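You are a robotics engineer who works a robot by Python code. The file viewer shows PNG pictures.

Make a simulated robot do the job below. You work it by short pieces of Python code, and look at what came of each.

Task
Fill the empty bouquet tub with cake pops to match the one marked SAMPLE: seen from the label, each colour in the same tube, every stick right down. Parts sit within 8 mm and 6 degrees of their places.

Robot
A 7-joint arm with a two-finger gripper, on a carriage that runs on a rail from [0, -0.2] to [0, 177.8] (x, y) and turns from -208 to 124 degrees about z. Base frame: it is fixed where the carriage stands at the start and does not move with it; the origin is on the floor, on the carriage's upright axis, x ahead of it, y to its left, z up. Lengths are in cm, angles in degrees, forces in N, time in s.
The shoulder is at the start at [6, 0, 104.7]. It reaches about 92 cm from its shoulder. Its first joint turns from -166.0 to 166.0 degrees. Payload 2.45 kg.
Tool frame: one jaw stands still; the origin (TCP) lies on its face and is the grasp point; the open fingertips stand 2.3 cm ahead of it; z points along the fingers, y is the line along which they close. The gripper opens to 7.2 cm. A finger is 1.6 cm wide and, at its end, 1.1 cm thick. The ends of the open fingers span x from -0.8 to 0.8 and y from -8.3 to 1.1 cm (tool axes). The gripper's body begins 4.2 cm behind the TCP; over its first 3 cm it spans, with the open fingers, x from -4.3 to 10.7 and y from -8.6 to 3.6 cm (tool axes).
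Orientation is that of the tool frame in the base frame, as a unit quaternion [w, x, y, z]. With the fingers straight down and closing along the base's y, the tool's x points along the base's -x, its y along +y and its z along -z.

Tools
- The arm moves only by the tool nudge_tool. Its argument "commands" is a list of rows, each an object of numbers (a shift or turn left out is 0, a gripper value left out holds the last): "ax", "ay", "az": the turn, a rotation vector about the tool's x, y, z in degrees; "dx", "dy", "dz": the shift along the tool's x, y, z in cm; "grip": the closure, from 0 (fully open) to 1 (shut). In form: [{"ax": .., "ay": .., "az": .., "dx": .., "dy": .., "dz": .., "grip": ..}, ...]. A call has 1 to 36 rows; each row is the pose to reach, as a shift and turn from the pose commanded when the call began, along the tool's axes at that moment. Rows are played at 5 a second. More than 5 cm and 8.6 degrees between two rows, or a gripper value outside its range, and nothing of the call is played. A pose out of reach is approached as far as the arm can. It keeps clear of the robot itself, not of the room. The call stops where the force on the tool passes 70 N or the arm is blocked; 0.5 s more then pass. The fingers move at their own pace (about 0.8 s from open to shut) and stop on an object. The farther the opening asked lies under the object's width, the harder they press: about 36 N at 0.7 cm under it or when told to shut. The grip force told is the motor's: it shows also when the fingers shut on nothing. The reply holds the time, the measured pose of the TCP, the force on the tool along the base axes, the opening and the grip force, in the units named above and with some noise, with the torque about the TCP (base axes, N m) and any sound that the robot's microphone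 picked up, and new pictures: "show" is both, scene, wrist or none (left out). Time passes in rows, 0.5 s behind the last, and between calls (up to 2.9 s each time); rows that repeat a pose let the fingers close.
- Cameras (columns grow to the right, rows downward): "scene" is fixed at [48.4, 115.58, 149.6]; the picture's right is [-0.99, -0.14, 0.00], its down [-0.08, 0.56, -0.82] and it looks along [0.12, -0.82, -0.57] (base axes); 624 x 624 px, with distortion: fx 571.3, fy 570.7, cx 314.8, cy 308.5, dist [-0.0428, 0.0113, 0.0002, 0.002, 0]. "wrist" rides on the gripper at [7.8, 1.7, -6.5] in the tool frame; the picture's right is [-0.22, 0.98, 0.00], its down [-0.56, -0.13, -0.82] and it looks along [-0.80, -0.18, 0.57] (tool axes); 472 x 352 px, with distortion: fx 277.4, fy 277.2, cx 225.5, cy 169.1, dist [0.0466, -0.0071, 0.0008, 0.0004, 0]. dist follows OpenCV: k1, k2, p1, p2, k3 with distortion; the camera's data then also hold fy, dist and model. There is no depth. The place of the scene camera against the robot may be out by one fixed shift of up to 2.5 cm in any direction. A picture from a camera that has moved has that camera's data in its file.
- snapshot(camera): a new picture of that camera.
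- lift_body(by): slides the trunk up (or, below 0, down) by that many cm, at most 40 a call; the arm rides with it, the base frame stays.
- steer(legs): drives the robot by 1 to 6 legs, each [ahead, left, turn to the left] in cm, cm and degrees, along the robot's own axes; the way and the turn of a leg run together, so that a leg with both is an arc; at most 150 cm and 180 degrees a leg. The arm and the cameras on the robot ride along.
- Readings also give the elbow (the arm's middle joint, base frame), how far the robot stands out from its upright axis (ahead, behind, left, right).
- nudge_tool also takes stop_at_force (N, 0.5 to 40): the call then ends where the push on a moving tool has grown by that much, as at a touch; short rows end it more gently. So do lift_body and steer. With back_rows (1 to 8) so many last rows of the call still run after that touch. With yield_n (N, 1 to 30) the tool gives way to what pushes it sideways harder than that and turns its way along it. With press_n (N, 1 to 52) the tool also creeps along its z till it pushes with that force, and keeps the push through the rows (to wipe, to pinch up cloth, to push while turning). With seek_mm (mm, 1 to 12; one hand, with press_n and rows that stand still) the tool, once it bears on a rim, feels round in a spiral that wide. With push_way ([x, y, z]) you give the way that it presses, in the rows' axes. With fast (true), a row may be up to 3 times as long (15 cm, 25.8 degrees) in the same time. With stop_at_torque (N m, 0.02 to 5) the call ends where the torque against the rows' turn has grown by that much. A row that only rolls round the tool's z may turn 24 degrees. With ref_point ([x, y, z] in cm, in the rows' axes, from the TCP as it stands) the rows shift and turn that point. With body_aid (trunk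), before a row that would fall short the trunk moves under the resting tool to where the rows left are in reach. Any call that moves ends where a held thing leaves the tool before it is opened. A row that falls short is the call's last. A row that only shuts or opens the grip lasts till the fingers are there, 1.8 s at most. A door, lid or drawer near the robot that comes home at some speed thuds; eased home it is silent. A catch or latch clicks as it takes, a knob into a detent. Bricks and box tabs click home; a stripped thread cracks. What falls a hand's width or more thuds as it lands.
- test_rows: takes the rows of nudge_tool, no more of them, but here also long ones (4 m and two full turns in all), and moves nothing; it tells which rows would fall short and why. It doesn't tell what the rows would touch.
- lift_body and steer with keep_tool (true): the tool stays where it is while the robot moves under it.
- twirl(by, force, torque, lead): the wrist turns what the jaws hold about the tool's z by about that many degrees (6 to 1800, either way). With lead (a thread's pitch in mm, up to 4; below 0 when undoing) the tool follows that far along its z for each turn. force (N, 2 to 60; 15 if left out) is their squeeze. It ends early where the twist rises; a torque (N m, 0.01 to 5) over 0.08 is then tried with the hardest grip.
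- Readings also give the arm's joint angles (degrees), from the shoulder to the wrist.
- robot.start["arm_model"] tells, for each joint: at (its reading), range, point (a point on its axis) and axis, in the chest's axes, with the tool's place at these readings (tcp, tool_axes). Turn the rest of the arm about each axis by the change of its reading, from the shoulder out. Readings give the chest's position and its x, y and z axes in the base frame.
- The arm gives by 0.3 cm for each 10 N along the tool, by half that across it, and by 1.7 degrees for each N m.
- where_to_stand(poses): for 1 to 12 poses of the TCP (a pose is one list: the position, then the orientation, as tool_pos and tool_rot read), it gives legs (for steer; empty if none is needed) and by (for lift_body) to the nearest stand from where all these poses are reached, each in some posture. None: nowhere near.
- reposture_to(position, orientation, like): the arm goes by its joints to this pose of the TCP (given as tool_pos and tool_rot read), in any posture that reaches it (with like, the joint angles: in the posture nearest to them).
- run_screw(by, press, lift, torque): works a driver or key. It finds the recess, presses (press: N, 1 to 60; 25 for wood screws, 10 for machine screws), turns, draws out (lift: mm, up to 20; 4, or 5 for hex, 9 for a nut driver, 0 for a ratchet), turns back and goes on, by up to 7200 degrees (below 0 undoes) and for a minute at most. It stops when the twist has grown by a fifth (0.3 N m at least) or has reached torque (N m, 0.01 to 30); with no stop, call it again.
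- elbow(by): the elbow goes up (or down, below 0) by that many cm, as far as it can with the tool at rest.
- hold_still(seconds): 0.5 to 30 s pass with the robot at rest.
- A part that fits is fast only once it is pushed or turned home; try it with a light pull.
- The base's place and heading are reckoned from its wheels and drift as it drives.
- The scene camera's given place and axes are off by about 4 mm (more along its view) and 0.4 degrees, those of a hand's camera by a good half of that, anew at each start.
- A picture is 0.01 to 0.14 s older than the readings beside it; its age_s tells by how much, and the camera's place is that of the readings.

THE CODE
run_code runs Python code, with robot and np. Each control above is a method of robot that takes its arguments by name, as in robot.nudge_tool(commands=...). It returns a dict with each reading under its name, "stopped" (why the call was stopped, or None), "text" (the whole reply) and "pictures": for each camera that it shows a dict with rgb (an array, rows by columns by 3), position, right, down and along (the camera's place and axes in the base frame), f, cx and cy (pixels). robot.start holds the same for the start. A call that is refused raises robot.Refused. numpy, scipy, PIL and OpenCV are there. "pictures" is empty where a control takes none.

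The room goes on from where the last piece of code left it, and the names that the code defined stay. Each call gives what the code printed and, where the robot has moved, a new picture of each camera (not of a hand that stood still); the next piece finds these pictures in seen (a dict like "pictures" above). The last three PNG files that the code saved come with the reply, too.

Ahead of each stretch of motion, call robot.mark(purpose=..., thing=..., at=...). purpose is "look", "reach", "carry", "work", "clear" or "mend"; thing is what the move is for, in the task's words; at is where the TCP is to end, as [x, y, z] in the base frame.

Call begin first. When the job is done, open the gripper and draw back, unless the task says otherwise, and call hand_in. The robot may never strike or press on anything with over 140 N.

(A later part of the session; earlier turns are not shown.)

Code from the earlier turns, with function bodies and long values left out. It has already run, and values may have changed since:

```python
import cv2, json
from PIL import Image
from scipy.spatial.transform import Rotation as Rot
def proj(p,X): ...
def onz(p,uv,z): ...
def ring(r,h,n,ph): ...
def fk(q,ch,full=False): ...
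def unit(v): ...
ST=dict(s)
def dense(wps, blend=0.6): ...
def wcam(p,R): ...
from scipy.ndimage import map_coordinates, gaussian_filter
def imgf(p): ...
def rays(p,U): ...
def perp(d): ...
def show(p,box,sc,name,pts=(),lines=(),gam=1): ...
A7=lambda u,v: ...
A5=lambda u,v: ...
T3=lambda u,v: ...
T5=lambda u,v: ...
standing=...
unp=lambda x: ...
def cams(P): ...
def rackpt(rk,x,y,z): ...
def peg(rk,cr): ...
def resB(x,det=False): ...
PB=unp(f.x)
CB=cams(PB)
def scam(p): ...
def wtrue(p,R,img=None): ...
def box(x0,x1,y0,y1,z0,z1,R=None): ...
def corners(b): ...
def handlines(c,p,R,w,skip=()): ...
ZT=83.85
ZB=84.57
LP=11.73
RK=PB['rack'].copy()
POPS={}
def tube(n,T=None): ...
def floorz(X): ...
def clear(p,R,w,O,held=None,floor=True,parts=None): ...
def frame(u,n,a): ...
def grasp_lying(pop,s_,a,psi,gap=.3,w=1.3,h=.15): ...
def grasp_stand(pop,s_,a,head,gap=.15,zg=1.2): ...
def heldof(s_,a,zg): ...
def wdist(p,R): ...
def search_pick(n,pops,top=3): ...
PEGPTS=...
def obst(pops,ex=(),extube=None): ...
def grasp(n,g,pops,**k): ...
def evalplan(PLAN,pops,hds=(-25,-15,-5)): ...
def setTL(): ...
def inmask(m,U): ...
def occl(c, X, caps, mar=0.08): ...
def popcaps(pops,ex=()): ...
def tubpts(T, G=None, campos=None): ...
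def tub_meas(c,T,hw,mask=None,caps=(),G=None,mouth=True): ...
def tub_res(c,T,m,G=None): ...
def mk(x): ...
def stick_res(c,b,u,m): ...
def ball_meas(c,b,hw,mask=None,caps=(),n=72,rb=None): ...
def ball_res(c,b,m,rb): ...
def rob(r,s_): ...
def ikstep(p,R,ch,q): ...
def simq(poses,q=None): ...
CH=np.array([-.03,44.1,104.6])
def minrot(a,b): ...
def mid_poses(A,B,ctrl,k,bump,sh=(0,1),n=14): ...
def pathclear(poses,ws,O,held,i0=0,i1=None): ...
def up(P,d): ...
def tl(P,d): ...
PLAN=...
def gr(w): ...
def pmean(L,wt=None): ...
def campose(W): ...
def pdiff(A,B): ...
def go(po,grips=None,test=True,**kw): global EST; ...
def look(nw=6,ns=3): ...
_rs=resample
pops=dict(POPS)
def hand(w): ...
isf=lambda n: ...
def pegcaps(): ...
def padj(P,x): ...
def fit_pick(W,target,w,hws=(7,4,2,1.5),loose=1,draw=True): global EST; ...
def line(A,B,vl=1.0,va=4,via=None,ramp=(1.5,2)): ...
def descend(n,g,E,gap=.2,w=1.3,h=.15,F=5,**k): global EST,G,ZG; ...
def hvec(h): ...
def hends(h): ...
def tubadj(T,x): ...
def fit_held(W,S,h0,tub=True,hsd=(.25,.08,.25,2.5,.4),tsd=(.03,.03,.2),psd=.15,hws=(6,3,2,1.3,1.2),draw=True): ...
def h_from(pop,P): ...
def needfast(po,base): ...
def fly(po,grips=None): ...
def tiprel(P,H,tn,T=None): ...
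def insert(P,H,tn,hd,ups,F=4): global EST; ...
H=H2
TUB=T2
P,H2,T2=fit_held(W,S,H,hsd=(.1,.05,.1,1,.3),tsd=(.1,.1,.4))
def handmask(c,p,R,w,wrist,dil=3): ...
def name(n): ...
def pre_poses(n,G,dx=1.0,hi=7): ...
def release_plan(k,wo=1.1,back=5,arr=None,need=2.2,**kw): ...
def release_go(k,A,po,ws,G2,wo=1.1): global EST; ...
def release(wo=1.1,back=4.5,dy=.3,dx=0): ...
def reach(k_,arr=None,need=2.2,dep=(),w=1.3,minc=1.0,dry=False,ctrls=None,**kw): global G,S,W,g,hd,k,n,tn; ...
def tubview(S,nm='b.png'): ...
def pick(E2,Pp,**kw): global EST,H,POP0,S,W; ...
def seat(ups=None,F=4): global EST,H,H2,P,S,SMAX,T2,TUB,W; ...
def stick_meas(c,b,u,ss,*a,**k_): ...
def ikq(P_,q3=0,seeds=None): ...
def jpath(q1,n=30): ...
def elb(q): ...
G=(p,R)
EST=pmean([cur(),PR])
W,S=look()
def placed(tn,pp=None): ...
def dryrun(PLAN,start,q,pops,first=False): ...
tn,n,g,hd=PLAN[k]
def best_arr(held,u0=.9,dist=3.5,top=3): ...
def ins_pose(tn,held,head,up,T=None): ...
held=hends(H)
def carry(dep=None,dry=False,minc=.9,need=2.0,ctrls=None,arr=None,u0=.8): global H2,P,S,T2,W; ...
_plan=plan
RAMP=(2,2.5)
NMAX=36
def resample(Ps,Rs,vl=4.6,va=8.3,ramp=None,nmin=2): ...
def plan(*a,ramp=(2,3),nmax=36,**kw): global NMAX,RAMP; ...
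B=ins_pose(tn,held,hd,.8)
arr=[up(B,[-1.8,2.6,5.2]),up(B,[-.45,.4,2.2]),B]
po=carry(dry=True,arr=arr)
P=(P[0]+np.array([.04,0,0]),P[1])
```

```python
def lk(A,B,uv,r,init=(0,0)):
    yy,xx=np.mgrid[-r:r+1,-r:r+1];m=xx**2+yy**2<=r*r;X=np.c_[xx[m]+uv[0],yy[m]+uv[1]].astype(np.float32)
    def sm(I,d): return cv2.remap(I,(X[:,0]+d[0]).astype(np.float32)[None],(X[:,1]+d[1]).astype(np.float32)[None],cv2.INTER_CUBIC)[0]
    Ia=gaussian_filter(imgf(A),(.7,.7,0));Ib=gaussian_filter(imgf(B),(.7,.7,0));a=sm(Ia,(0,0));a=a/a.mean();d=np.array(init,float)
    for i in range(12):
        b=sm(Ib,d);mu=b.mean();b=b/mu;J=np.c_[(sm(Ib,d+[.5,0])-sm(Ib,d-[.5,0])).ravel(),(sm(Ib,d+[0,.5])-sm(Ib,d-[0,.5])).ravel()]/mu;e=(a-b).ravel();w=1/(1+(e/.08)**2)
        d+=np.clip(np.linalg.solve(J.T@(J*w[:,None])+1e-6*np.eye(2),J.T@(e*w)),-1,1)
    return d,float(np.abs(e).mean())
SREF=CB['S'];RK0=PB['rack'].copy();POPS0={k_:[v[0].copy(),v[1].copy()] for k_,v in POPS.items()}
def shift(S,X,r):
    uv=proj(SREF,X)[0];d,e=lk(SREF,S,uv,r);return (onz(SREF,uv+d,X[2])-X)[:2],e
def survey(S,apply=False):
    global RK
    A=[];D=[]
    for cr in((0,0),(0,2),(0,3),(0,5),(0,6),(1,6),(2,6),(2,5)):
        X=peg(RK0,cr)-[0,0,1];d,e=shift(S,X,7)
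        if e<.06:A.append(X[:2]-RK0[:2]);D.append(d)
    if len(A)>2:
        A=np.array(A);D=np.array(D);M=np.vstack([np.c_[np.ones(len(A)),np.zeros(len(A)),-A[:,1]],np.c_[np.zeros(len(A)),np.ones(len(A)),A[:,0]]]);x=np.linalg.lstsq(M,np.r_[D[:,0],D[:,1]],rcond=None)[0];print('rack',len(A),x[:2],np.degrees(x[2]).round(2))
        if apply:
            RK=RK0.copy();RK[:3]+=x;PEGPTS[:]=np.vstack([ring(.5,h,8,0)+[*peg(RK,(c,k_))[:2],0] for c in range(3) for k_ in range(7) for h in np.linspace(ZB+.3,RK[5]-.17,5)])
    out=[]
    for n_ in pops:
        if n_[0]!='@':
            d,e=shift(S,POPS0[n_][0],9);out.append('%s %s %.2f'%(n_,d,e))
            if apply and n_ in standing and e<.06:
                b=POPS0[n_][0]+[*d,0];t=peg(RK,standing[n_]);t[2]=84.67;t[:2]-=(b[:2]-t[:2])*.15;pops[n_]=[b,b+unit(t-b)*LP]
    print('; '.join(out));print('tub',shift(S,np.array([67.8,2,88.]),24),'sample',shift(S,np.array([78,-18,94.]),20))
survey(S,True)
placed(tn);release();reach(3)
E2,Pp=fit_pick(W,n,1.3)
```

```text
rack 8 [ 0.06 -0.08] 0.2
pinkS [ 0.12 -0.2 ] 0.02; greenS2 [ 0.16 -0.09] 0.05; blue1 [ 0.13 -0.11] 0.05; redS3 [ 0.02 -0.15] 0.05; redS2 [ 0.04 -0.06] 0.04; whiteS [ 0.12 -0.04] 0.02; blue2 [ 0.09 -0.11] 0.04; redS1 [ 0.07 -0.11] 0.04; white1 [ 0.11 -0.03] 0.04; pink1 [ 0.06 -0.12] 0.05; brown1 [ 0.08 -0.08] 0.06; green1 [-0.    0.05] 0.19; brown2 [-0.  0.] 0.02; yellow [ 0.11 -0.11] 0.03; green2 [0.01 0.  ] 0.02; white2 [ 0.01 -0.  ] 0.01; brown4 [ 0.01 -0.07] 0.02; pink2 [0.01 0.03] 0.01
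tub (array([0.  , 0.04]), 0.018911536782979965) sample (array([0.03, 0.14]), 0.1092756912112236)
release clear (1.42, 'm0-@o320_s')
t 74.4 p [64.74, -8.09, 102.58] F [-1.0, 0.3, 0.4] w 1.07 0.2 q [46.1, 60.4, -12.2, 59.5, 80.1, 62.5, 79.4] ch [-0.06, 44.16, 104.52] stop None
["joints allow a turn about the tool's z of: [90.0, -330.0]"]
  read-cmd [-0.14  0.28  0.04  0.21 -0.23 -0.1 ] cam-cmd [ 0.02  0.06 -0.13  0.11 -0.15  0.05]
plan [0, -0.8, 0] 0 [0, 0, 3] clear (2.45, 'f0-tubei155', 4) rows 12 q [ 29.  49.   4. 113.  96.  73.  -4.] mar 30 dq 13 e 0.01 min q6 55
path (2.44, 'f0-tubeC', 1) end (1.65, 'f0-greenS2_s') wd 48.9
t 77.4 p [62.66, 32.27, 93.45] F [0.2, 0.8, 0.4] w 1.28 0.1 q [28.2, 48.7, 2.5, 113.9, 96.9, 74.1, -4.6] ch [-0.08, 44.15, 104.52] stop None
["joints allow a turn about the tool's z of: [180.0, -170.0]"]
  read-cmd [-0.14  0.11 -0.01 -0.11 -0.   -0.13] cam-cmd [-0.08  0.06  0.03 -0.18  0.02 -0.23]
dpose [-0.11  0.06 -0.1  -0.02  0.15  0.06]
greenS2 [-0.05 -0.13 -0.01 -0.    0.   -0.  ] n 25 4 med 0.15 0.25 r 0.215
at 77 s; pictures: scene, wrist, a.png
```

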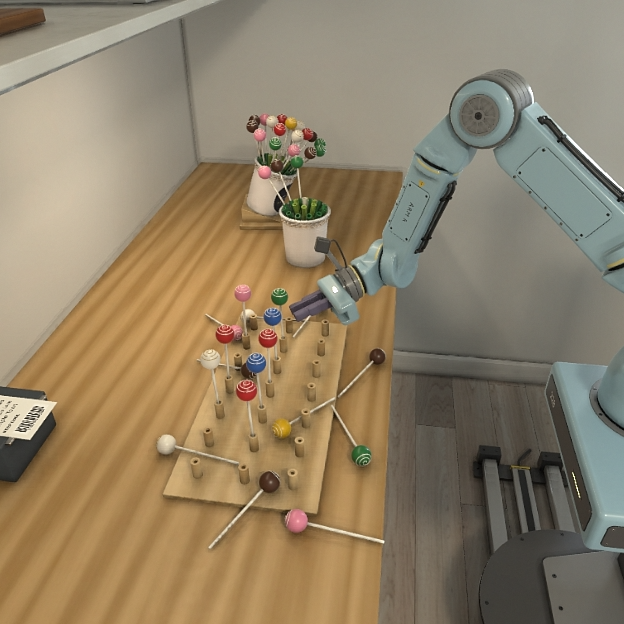

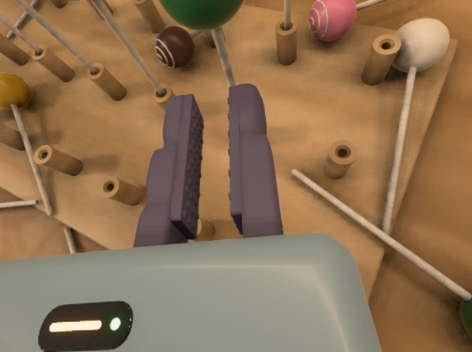

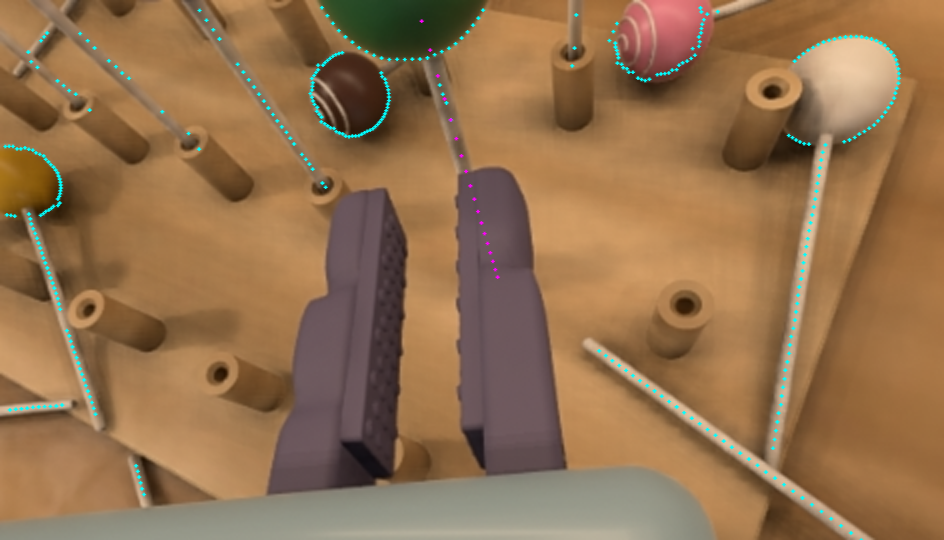

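```python
YS=-.16
def descend(n,g,E,gap=.1,w=1.3,h=.15,F=5,side=.2,**k_):
    global EST,G,ZG
    EST=E;p,R,ZG=grasp(n,g,pops,gap=gap,**({} if n in standing else dict(w=w,h=h)),**k_);G=(p,R)
    d=R.T@(E[0]-p);po=_rs(*dense([E,tl(G,[d[0]*.3,side,d[2]*.62]),tl(G,[0,side,-.45]),G],.03),.9,4,(1.5,2))
    O=obst(pops,[n]);Ob=obst({n:pops[n]});c=min(clear(*P_,w,O,floor=False) for P_ in po);print('zg %.2f'%ZG,'d',d,'others',c,'own',min(clear(*P_,w,Ob,floor=False) for P_ in po))
    assert c[0]>.2
    robot.mark(purpose='reach',thing=name(n),at=p.round(1).tolist())
    return go(po+[G],[None]*len(po)+[1.0],stop_at_force=F)
pick(E2,Pp,gap=.02)
if n not in pops:carry()
```

```text
zg 1.20 d [-0.05 -0.11 -3.2 ] others (2.53, 'motor-peg00') own (0.01, 'f1-greenS2_s')
t 80.0 p [65.64, 33.85, 92.89] F [-3.3, 3.7, 0.8] w 0.42 33.2 q [25.6, 51.2, 3.0, 109.0, 98.7, 72.3, -1.3] ch [-0.09, 44.18, 104.52] stop None
["joints allow a turn about the tool's z of: [180.0, -170.0]"]
  read-cmd [0.3  0.11 0.36 0.54 0.09 0.2 ] cam-cmd [ 0.31 -0.05  0.2   0.35  0.15  0.16]
h0 [ 4.06 -0.16  0.11 15.    0.  ]
dpose [ 0.  0.  0. -0.  0. -0.] held [ 3.79 -0.12  0.03 15.    0.  ] dtub [0. 0. 0.] rb 1.47 {'wb': (64, 0.19), 'ws': (0, None)}
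arr [0.21 0.45 0.87] [(1.98, 'held-tub'), (2.96, 'f0-@o350'), (3.86, 'f0-@o350'), (4.65, 'held-@o350')] end (1.68, 'f1-@o350')
plan [0, 0, 0] 0 [0, 0, 0] clear (3.01, 'm0-blue1', 0) rows 11 q [ 25.  61. -30.  47.  55.  50.  92.] mar 37 dq 13 e 0.01 min q6 45
path (3.01, 'held-tubeo20', 11) start (2.64, 'm0-blue1', 2) (0.86, 'held-peg11', 2) end (0.87, 'held-tub', -1)
t 83.5 p [75.4, 1.48, 105.61] F [0.7, -0.3, 0.5] w 0.42 32.9 q [25.5, 60.9, -30.0, 47.0, 55.9, 50.3, 91.8] ch [-0.07, 44.16, 104.52] stop None
["joints allow a turn about the tool's z of: [80.0, -310.0]"]
  read-cmd [-0.05 -0.12  0.26 -0.24 -0.37 -0.18] cam-cmd [-0.14 -0.35  0.26 -0.29 -0.21 -0.03]
dpose [-0.11 -0.16 -0.07 -0.11 -0.02 -0.05] held [ 3.78 -0.15  0.   15.    0.  ] dtub [-0.01  0.01  0.09] rb 1.472 {'wb': (65, 0.1), 'ws': (0, None), 'wt': (133, 0.14), 'sb': (37, 0.14), 'ss': (0, None)}
up 0.76 side(tool) [-0.04  0.35 -0.16] angle 0.2
at 83 s; pictures: scene, wrist, a.png
```

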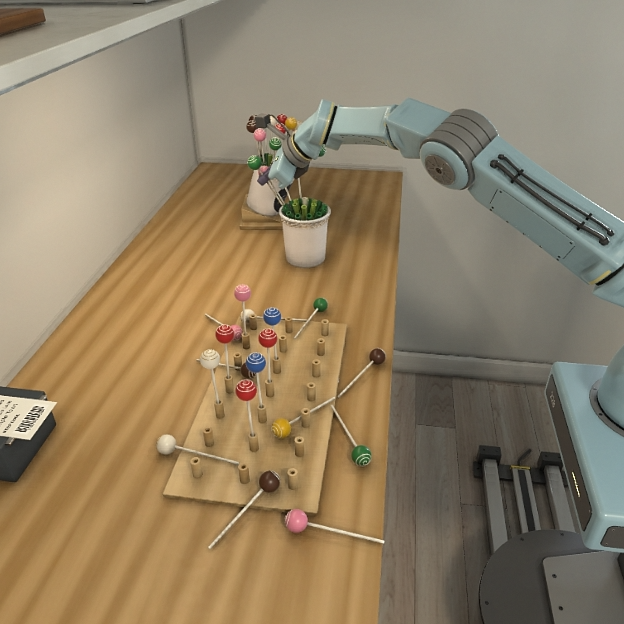

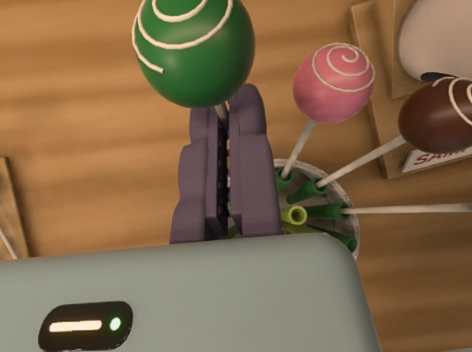

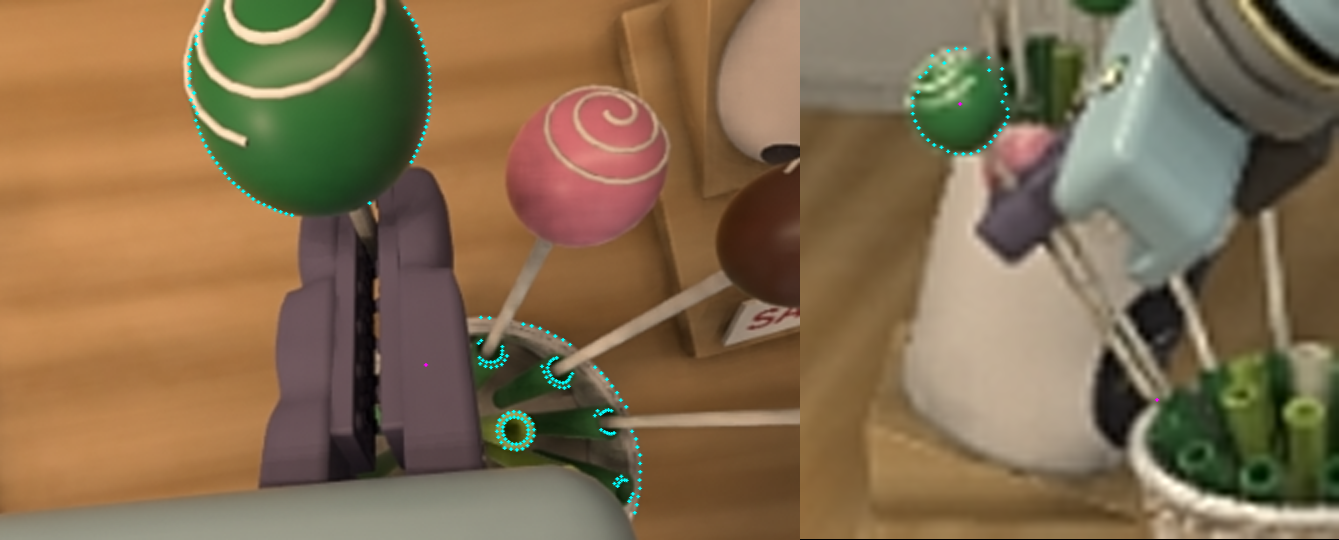

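```python
def zoomtip(P,H,nm='b.png'):
    b,t=[P[0]+P[1]@v for v in hends(H)];u0=proj(S,t*.8+b*.2)[0].astype(int);bx=(u0[0]-16,u0[1]-18,u0[0]+16,u0[1]+18)
    a=show(S,bx,20,None,[proj(S,np.linspace(b,t,24)),proj(S,np.vstack([np.linspace(*v,24)[:17] for k_,v in pops.items() if k_[0]=='@'])),proj(S,tube(tn)[0])]);Image.fromarray(np.hstack([a,show(S,bx,20,None)])).save(nm)
zoomtip(P,H2)
```

```text
at 83 s; pictures: b.png
```

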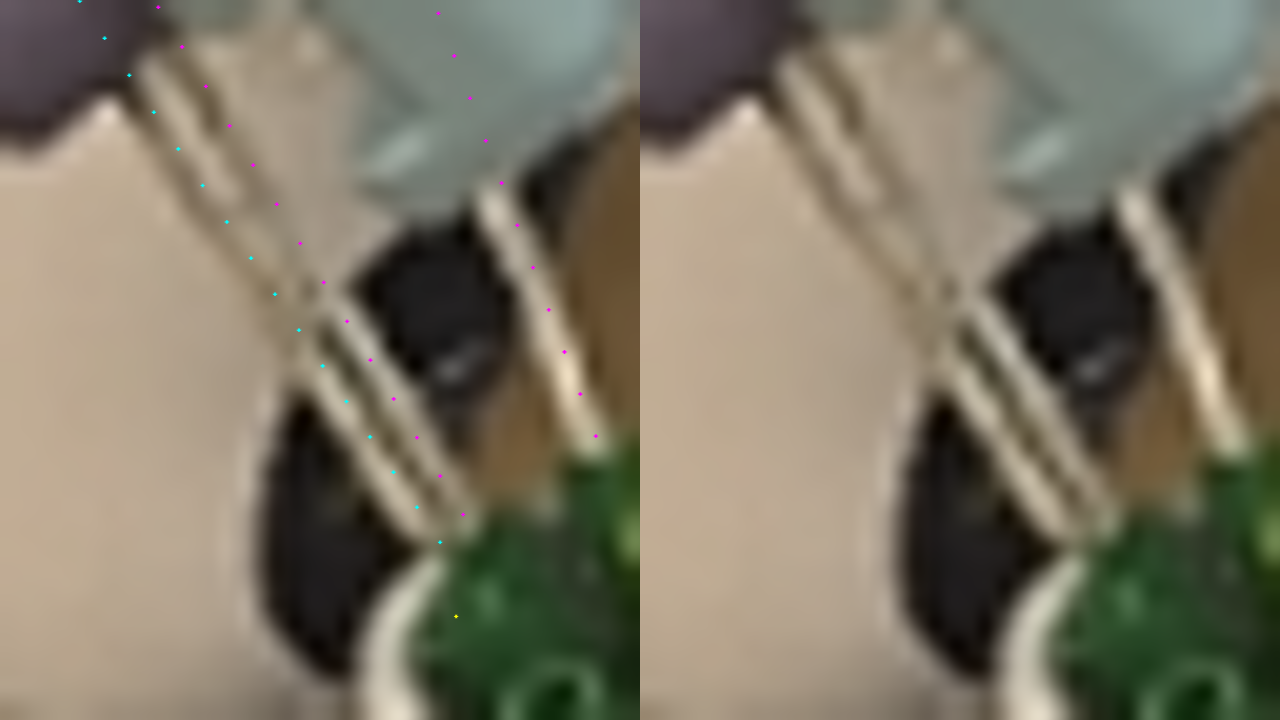

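```python
H2[3]+=.3
seat(F=5)
```

```text
up 0.76 side(tool) [-0.03  0.35 -0.1 ] angle 0.5
clear (1.62, 'f1-@o350')
t 87.7 p [73.55, 1.13, 101.84] F [-0.4, -0.9, 1.3] w 0.42 33.6 q [26.6, 60.1, -26.1, 54.4, 60.1, 46.0, 84.5] ch [-0.08, 44.15, 104.52] stop stopped in row 19: the force on the tool changed by as much as was asked; the commanded pose now lies on the row's line, as far along as the tool got
["joints allow a turn about the tool's z of: [90.0, -320.0]", "stopped in row 19: the force on the tool changed by as much as was asked; the commanded pose now lies on the row's line, as far along as the tool got"]
  read-cmd [ 0.22  0.3   0.56  0.16 -0.03 -0.15] cam-cmd [ 0.33  0.13  0.54 -0.01  0.19  0.09]
up -3.22 side(tool) [-0.01 -0.12 -0.03] angle 0.1
dpose [ 0.03 -0.09 -0.11 -0.08  0.09 -0.19] held [ 3.78 -0.18  0.03 15.21  0.  ] dtub [0.03 0.03 0.22] rb 1.475 {'wb': (66, 0.09), 'ws': (0, None), 'wt': (176, 0.15), 'sb': (40, 0.14), 'ss': (9, 0.04)}
up -3.35 side(tool) [ 0.01 -0.04  0.02] angle 0.4
at 88 s; pictures: scene, wrist, a.png
```

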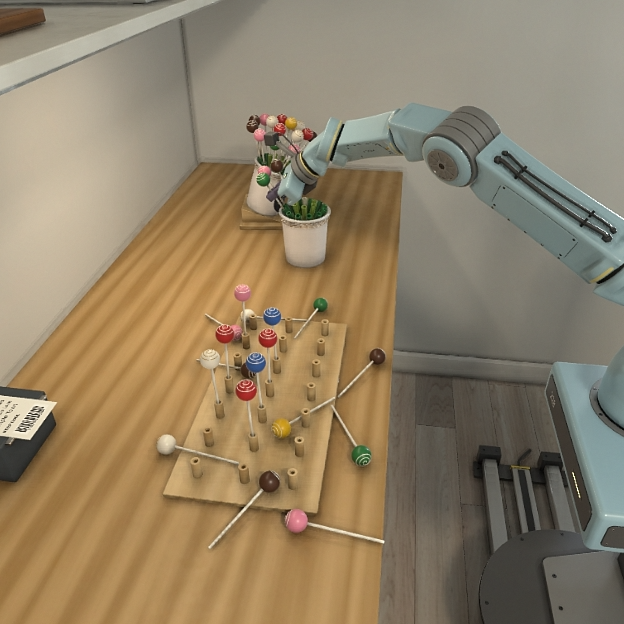

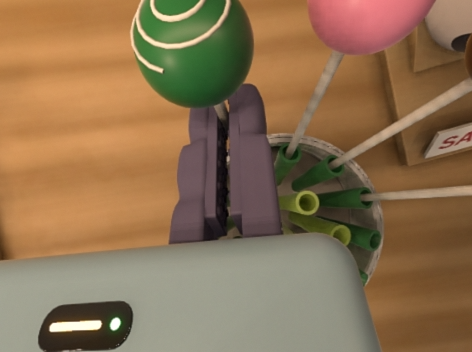

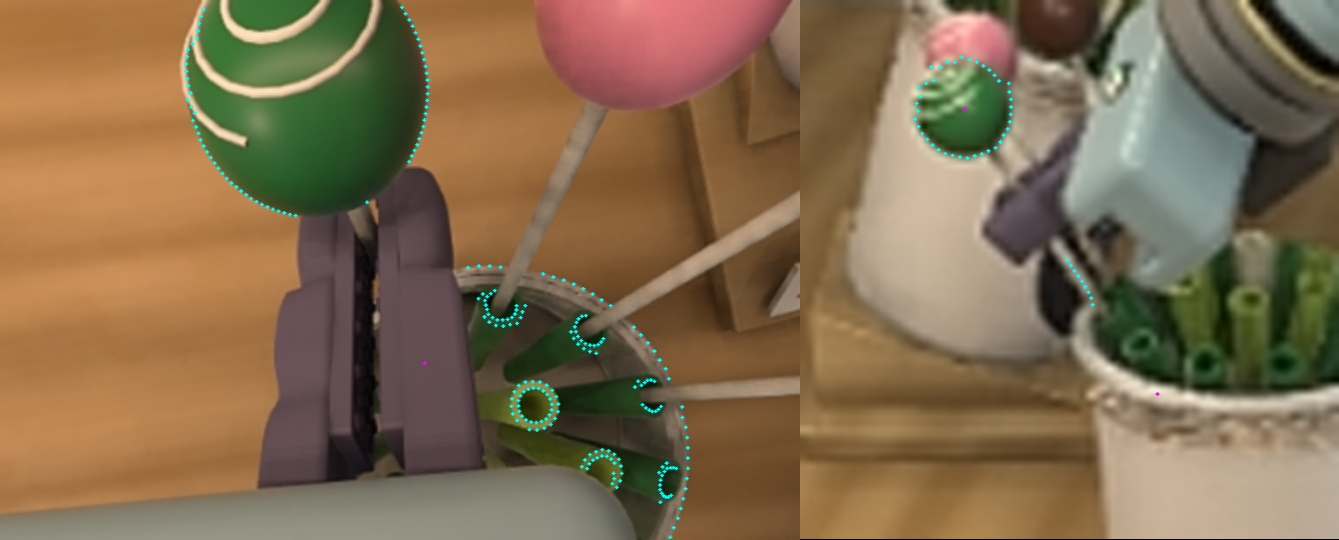

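```python
survey(S,True);placed(tn);release()
PLAN[4]=('i335','white2',(2.95,0,0),-5)
p,R,zg=grasp('white2',PLAN[4][2],pops);G2=(p,R);print(zg,wdist(p,R))
arr=[up(tl(G2,[1,0,-13]),[-1,0,0]),tl(G2,[1.2,0,-7]),tl(G2,[.9,0,-3.3])]
po=reach(4,arr=arr,dry=True);print(np.array([p for p,R in po])[::2].T)
```

```text
rack 8 [ 0.11 -0.14] 0.29
pinkS [ 0.17 -0.26] 0.02; blue1 [ 0.21 -0.17] 0.04; redS3 [ 0.04 -0.19] 0.04; redS2 [ 0.05 -0.1 ] 0.04; whiteS [ 0.2  -0.08] 0.02; blue2 [ 0.17 -0.19] 0.03; redS1 [ 0.15 -0.16] 0.03; white1 [ 0.19 -0.07] 0.04; pink1 [ 0.1  -0.15] 0.05; brown1 [ 0.15 -0.14] 0.05; green1 [-0.29  0.24] 0.20; brown2 [0.01 0.  ] 0.02; yellow [ 0.16 -0.17] 0.04; green2 [ 0. -0.] 0.02; white2 [ 0.02 -0.01] 0.01; brown4 [ 0.04 -0.13] 0.02; pink2 [0.01 0.02] 0.01
tub (array([-0.01,  0.1 ]), 0.02102007158100605) sample (array([0.07, 0.18]), 0.3543146848678589)
release clear (1.64, 'f1-@o350_s')
t 89.4 p [70.21, 1.45, 104.85] F [0.5, -0.3, -0.8] w 1.1 0.1 q [26.9, 53.1, -24.8, 63.8, 60.9, 45.6, 79.5] ch [-0.06, 44.15, 104.52] stop None
["joints allow a turn about the tool's z of: [100.0, -320.0]"]
  read-cmd [-0.11  0.25  0.08  0.16 -0.2   0.07] cam-cmd [-0.06  0.14 -0.12  0.07 -0.01  0.22]
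1.8610108824338878 71.37654122245479
plan [0, 1, -1] 0 [0, 0, 6] clear (2.34, 'f0-@o20', 0) rows 18 q [-23.  76. -45.  33.  16.  93. 160.] mar 12 dq 9 e 0.00 min q6 46
path (2.34, 'f0-@o20', 0) end (1.64, 'f0-white2') wd 71.4
[[ 70.4   71.13  71.93  72.74  73.55  74.34  75.11  76.35  76.93]
 [  2.82  10.82  19.64  28.55  37.4   46.08  54.49  60.23  60.23]
 [105.21 107.22 108.42 108.54 107.57 105.56 102.63  97.04  91.12]]
at 89 s; pictures: scene, wrist
```

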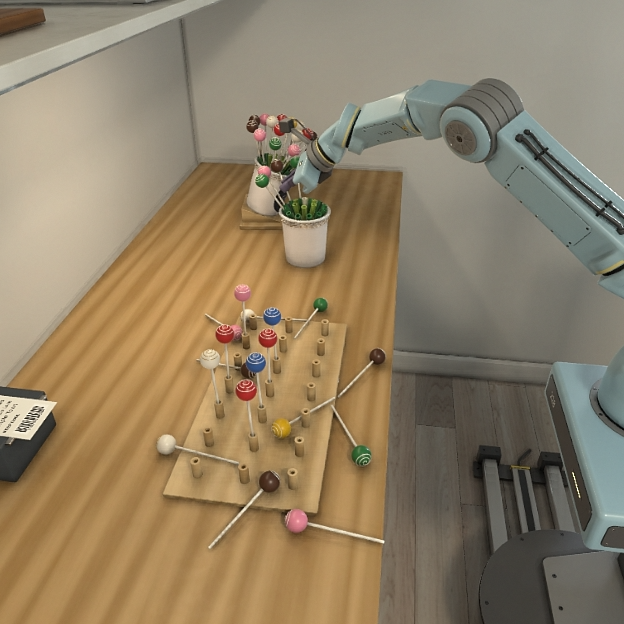

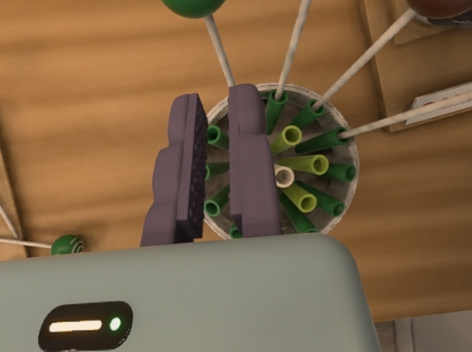

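```python
reach(4,arr=arr);E2,Pp=fit_pick(W,n,1.3)
```

```text
plan [0, 1, -1] 0 [0, 0, 6] clear (2.34, 'f0-@o20', 0) rows 18 q [-23.  76. -45.  33.  16.  93. 160.] mar 12 dq 9 e 0.00 min q6 46
path (2.34, 'f0-@o20', 0) end (1.64, 'f0-white2') wd 71.4
t 93.4 p [76.94, 60.39, 90.39] F [-0.4, 0.0, 1.0] w 1.27 0.1 q [-23.0, 76.0, -43.5, 33.0, 15.0, 92.4, 160.6] ch [-0.07, 44.16, 104.52] stop None
["joints allow a turn about the tool's z of: [20.0, -350.0]"]
  read-cmd [ 0.04  0.16  0.01  0.13 -0.16 -0.06] cam-cmd [ 0.11  0.07 -0.13  0.1  -0.07  0.06]
code19:14: RuntimeWarning: invalid value encountered in cast
  def inmask(m,U): return m[np.clip(U[:,1].round().astype(int),0,m.shape[0]-1),np.clip(U[:,0].round().astype(int),0,m.shape[1]-1)]
dpose [ 0.04 -0.03 -0.07  0.07  0.06 -0.01]
white2 [ 0.03 -0.04  0.02  0.04 -0.01  0.  ] n 44 4 med 0.22 0.08 r 0.182
at 93 s; pictures: scene, wrist, a.png
```

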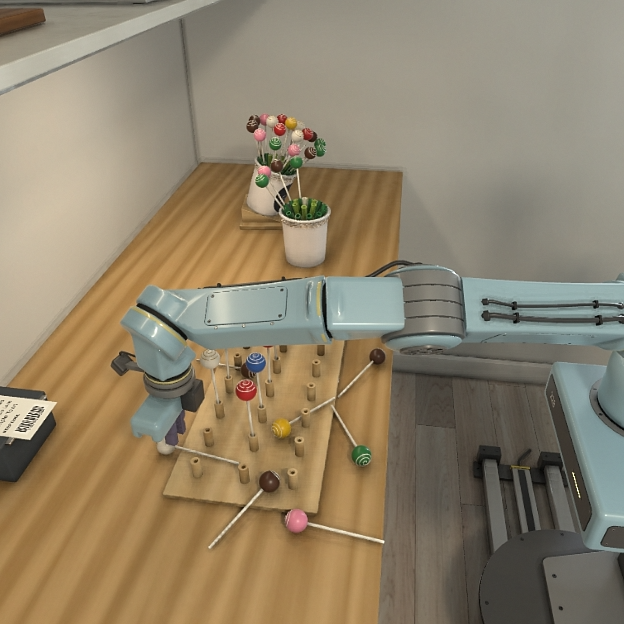

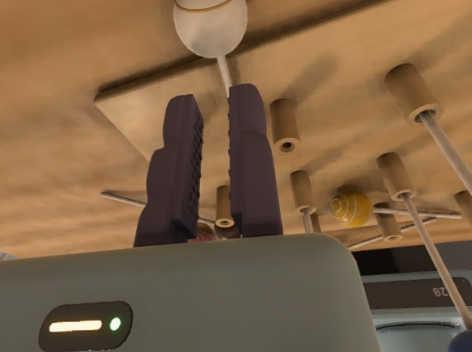

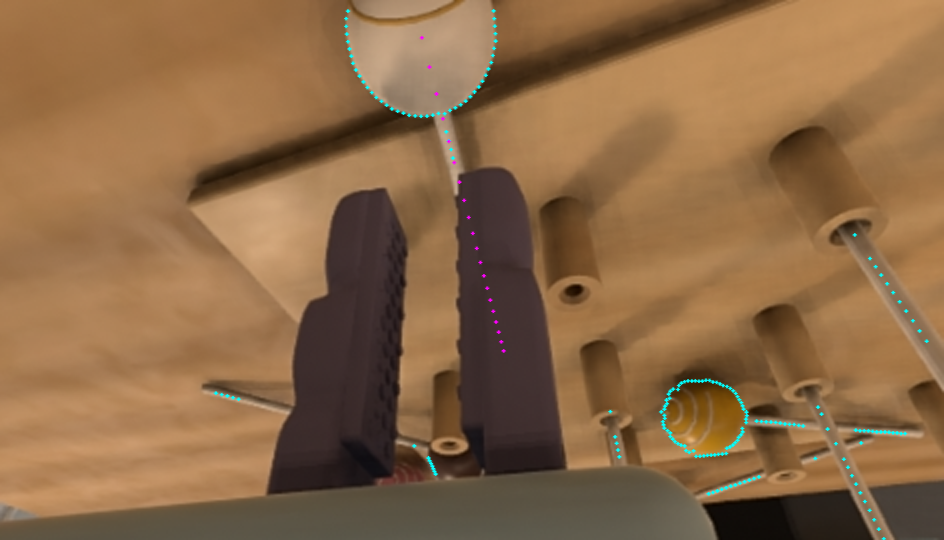

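```python
def armclear(po,O=None):
    O=O or obst(pops);Q,e=simq(po);best=(99,'')
    for q in Q:
        pts=fk(q,CH,True)[2];X=np.linspace(pts[3],pts[5],12);d=np.linalg.norm(X[:,None]-O[0][None],axis=2)-O[1]-5.5;i=np.unravel_index(d.argmin(),d.shape)
        best=min(best,(round(float(d[i]),1),O[2][i[1]]),(round(float(np.where(X[:,0]>40,X[:,2]-ZT-5.5,99).min()),1),'table'))
    return best
print(armclear(line(EST,G)))
pick(E2,Pp,gap=.08,h=.04)
```

```text
(3.5, 'redS1')
zg 1.74 d [ 0.95  0.13 -3.3 ] others (1.36, 'f2-peg25') own (0.07, 'f0-white2_s')
t 96.0 p [76.12, 60.51, 87.3] F [0.7, 0.1, 0.1] w 0.42 33.3 q [-25.2, 75.9, -42.4, 40.3, 18.2, 85.0, 161.0] ch [-0.07, 44.16, 104.52] stop None
["joints allow a turn about the tool's z of: [20.0, -360.0]"]
  read-cmd [-0.07 -0.    0.36  0.02 -0.17  0.08] cam-cmd [-0.16 -0.08  0.21  0.1   0.    0.22]
h0 [ 2.95 -0.16  1.74  0.    0.  ]
dpose [ 0.  0.  0.  0. -0. -0.] held [ 3.17 -0.15  1.77  0.    0.  ] dtub [0. 0. 0.] rb 1.471 {'wb': (82, 0.12), 'ws': (0, None)}
at 96 s; pictures: scene, wrist, a.png
```

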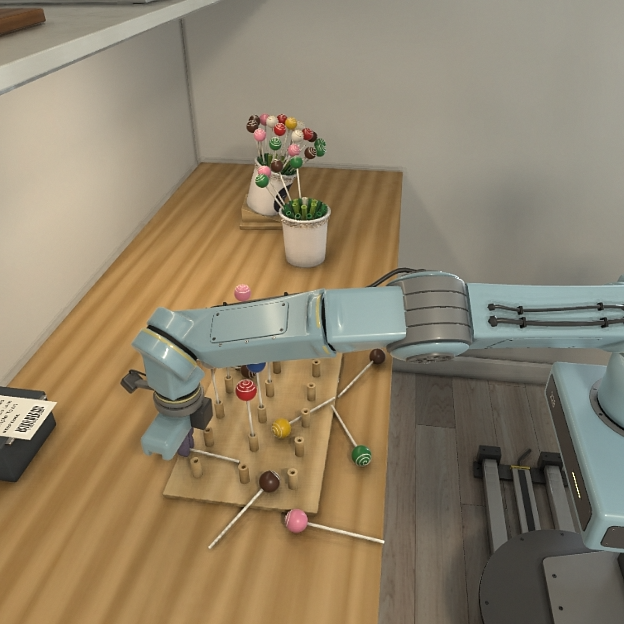

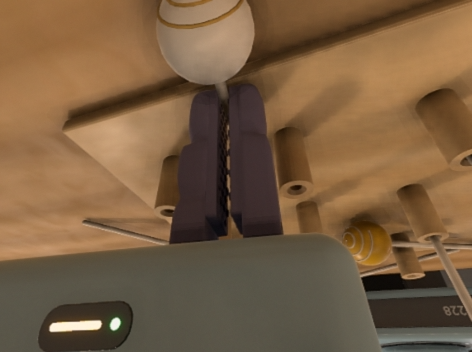

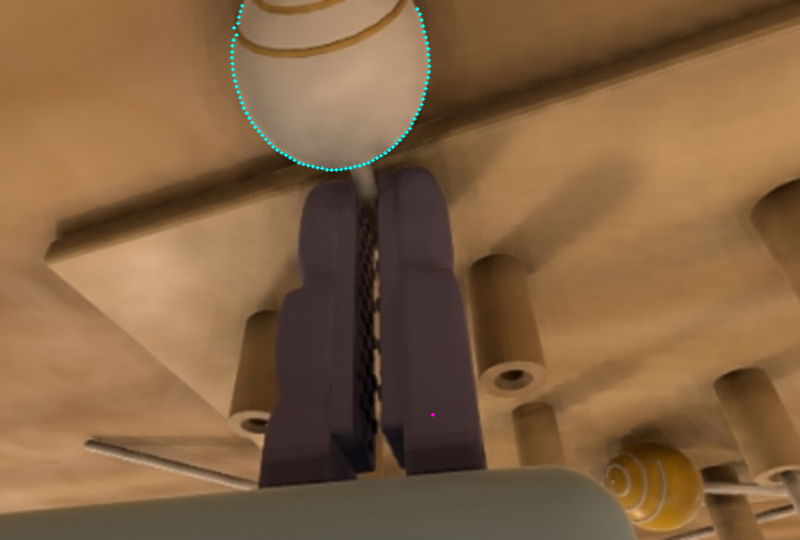

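```python
po=carry(dep=[[-.5,.8,6],[-2,.5,11]],dry=True,need=2.2);print(np.array([p for p,R in po]).T,max(wdist(*x) for x in po),armclear(po))
```

```text
arr [0. 0. 1.] [(2.16, 'held-tubeC'), (2.81, 'held-tubeC'), (3.72, 'held-tubeC'), (4.79, 'held-@o350')] end (2.87, 'f0-@o320')
plan [0, 0, -1] 0 [0, 0, 10] clear (2.38, 'held-redS1', 0) rows 20 q [41. 56. -7. 64. 94. 52. 53.] mar 11 dq 13 e 0.01 min q6 46
path (1.72, 'held-redS1', 3) start (1.13, 'f0-floor', 0) (1.7, 'held-peg25', 1) end (1.8, 'held-tubeC', -1)
[[ 76.11  76.11  75.89  75.23  74.14  73.85  73.63  73.4   73.16  72.91  72.66  72.4   72.13  71.87  71.6   71.33  71.07  70.81  70.56  70.37  70.34  70.34]
 [ 60.49  60.49  60.84  61.18  60.1   56.53  52.7   48.73  44.64  40.42  36.08  31.64  27.12  22.56  17.97  13.41   8.9    4.47   0.15  -3.01  -3.47  -3.48]
 [ 88.03  90.03  92.67  97.19 101.42 104.27 106.79 109.1  111.16 112.94 114.42 115.56 116.33 116.71 116.69 116.27 115.46 114.28 112.76 110.74 108.51 107.75]] 71.48576052493947 (3.7, 'redS1')
at 96 s; pictures: none, as the robot has not moved
```

```python
carry(dep=[[-.3,1.3,6],[-2,.8,11.5]],need=2.2)
```

```text
arr [0. 0. 1.] [(2.16, 'held-tubeC'), (2.81, 'held-tubeC'), (3.72, 'held-tubeC'), (4.79, 'held-@o350')] end (2.87, 'f0-@o320')
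plan [0, 0, 0] 0 [0, 0, 6] clear (2.53, 'held-redS1', 1) rows 20 q [41. 56. -7. 64. 94. 52. 53.] mar 11 dq 12 e 0.01 min q6 36
path (2.19, 'held-redS1', 4) start (1.13, 'f0-floor', 0) (1.7, 'held-peg25', 1) end (1.8, 'held-tubeC', -1)
t 100.9 p [70.3, -3.42, 108.12] F [1.2, 0.1, -0.2] w 0.42 33.4 q [38.2, 55.9, -14.1, 63.6, 96.2, 55.6, 54.2] ch [-0.08, 44.16, 104.6] stop None
["joints allow a turn about the tool's z of: [120.0, -230.0]"]
  read-cmd [-0.04  0.06  0.37 -0.03  0.16  0.2 ] cam-cmd [-0.09  0.09  0.23 -0.13  0.2   0.21]
dpose [-0.05 -0.07  0.03 -0.07  0.15 -0.02] held [ 3.09 -0.17  1.89 -0.13  0.03] dtub [0.05 0.01 0.07] rb 1.479 {'wb': (82, 0.18), 'ws': (1, 0.6), 'wt': (55, 0.22), 'sb': (39, 0.25), 'ss': (31, 0.04)}
up 0.92 side(tool) [-0.    0.03 -0.12] angle 0.4
at 101 s; pictures: scene, wrist, a.png
```

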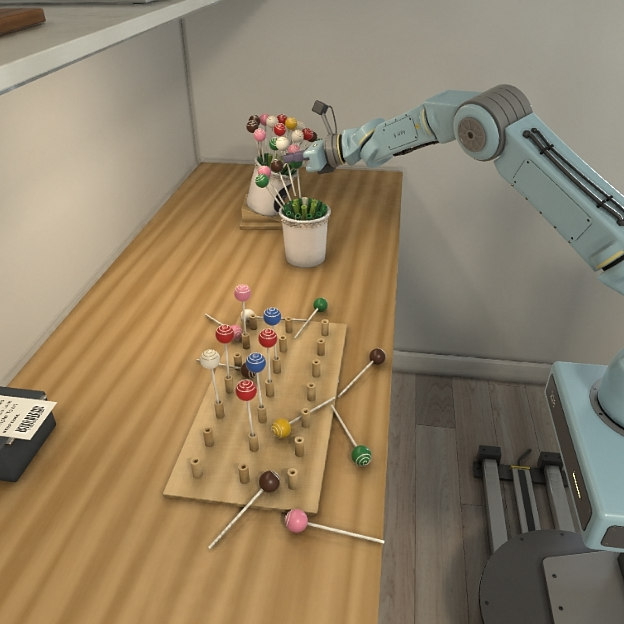

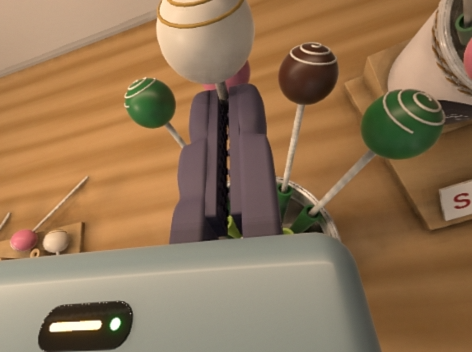

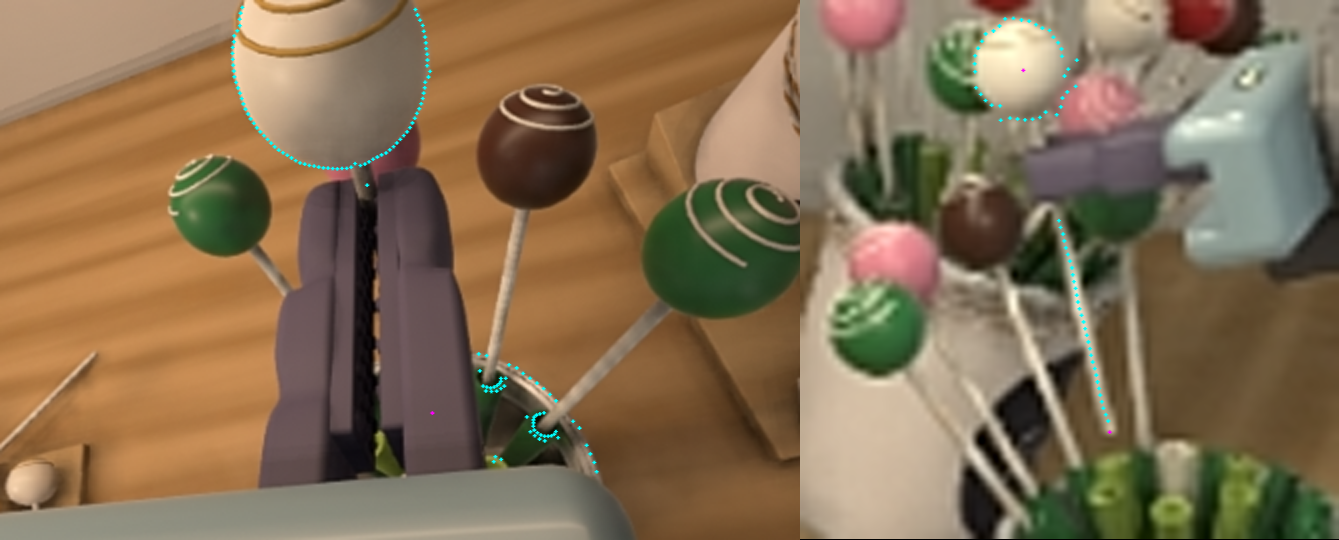

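```python
seat(F=5);print(TUB['c'],Rot.from_matrix(TUB['R']).as_rotvec(degrees=True))
```

```text
up 0.92 side(tool) [-0.    0.03 -0.12] angle 0.4
clear (2.53, 'motor-tubei155')
t 105.0 p [69.5, -2.96, 103.85] F [-2.4, 1.7, 1.0] w 0.42 33.5 q [39.2, 57.8, -12.2, 67.6, 100.2, 57.4, 45.8] ch [-0.09, 44.17, 104.6] stop stopped in row 18: the force on the tool changed by as much as was asked; the commanded pose now lies on the row's line, as far along as the tool got
["joints allow a turn about the tool's z of: [130.0, -220.0]", "stopped in row 18: the force on the tool changed by as much as was asked; the commanded pose now lies on the row's line, as far along as the tool got"]
  read-cmd [ 0.23  0.05  0.53  0.24 -0.06  0.25] cam-cmd [ 0.22 -0.1   0.44  0.15  0.19  0.25]
up -3.34 side(tool) [-0.   -0.06  0.1 ] angle 0.1
dpose [ 0.01 -0.11 -0.05 -0.13  0.12 -0.19] held [ 3.12 -0.15  1.87 -0.24  0.03] dtub [0.04 0.01 0.21] rb 1.478 {'wb': (82, 0.17), 'ws': (0, None), 'wt': (127, 0.17), 'sb': (40, 0.1), 'ss': (15, 0.04)}
up -3.35 side(tool) [0.   0.1  0.02] angle 0.3
[67.84 -1.45 99.21] [0.   0.   0.09]
at 105 s; pictures: scene, wrist, a.png
```

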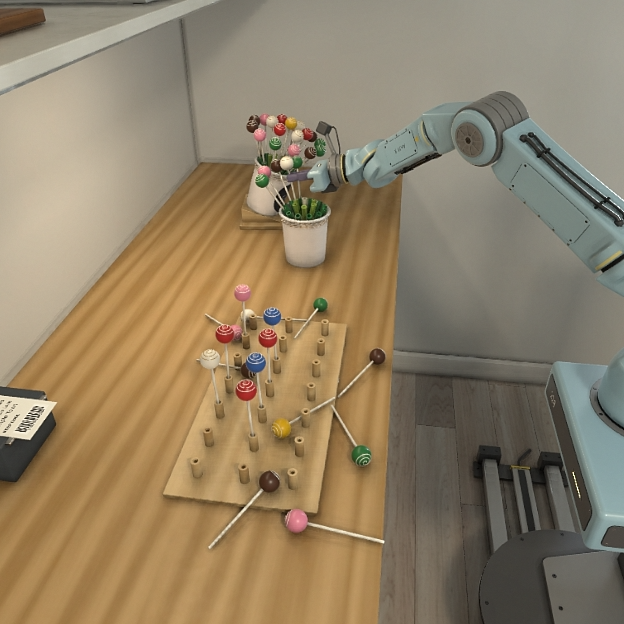

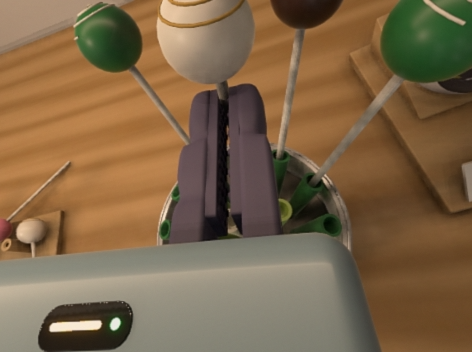

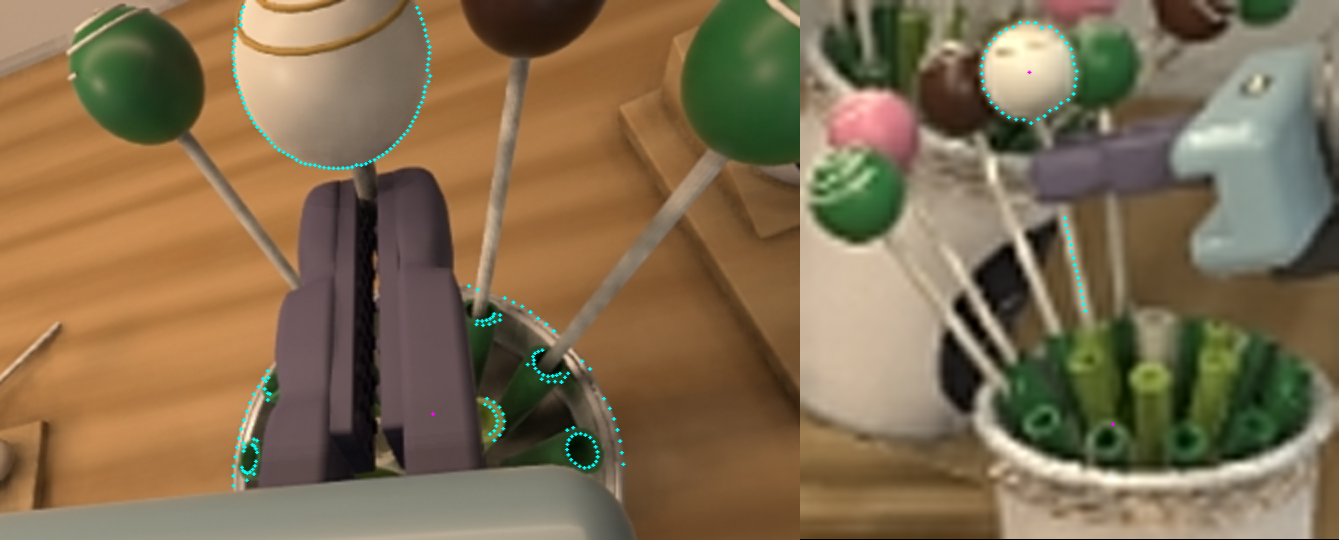

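```python
def done():
    global TUB
    TUB=dict(c=TUB['c'],R=T2['R']);survey(S,True);placed(tn);release()
done();reach(5);E2,Pp=fit_pick(W,n,1.3)
```

```text
rack 8 [ 0.11 -0.14] 0.29
pinkS [ 0.17 -0.26] 0.02; blue1 [ 0.21 -0.17] 0.04; redS3 [ 0.04 -0.19] 0.04; redS2 [ 0.05 -0.1 ] 0.04; whiteS [ 0.2  -0.08] 0.02; blue2 [ 0.17 -0.19] 0.03; redS1 [ 0.14 -0.16] 0.03; white1 [ 0.19 -0.07] 0.04; pink1 [ 0.1  -0.15] 0.05; brown1 [ 0.15 -0.14] 0.05; green1 [-0.29  0.24] 0.20; brown2 [ 0.01 -0.01] 0.02; yellow [ 0.16 -0.18] 0.04; green2 [0. 0.] 0.02; brown4 [ 0.04 -0.13] 0.02; pink2 [0.01 0.03] 0.01
tub (array([0.01, 0.07]), 0.02077293023467064) sample (array([-0.02,  0.05]), 0.21457107365131378)
release clear (2.76, 'f0-@o320')
t 106.7 p [65.14, -3.11, 104.91] F [0.5, 0.2, 0.3] w 1.08 0.1 q [41.6, 52.7, -11.8, 77.1, 100.1, 61.9, 39.1] ch [-0.07, 44.15, 104.6] stop None
["joints allow a turn about the tool's z of: [130.0, -210.0]"]
  read-cmd [ 0.04  0.06  0.15  0.04 -0.54 -0.22] cam-cmd [ 0.08 -0.1   0.08 -0.11 -0.48 -0.2 ]
plan [0, 0, 0] 0 [0, 0, 0] clear (2.95, 'f0-tubeC', 2) rows 11 q [26. 57.  1. 87. 72. 76. 19.] mar 57 dq 4 e 0.00 min q6 62
path (3.01, 'f0-tubeC', 0) end (1.53, 'f0-pinkS_s') wd 59.6
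t 109.3 p [70.4, 31.3, 93.63] F [0.9, -0.2, -0.1] w 1.29 0.0 q [26.9, 57.2, 1.8, 87.7, 72.9, 74.8, 18.1] ch [-0.07, 44.16, 104.6] stop None
["joints allow a turn about the tool's z of: [160.0, -290.0]"]
  read-cmd [-0.04  0.26  0.07 -0.   -0.23 -0.33] cam-cmd [ 0.07  0.14 -0.09 -0.15 -0.29 -0.24]
dpose [-0.15  0.09 -0.21  0.12  0.19  0.14]
pinkS [-0.14  0.09  0.   -0.01  0.01 -0.  ] n 29 2 med 0.2 0.34 r 0.224
pink1 [-0.08 -0.25  0.02  0.09 -0.07 -0.01] n 72 33 med 0.37 0.18 r 0.16
at 109 s; pictures: scene, wrist, a.png
```

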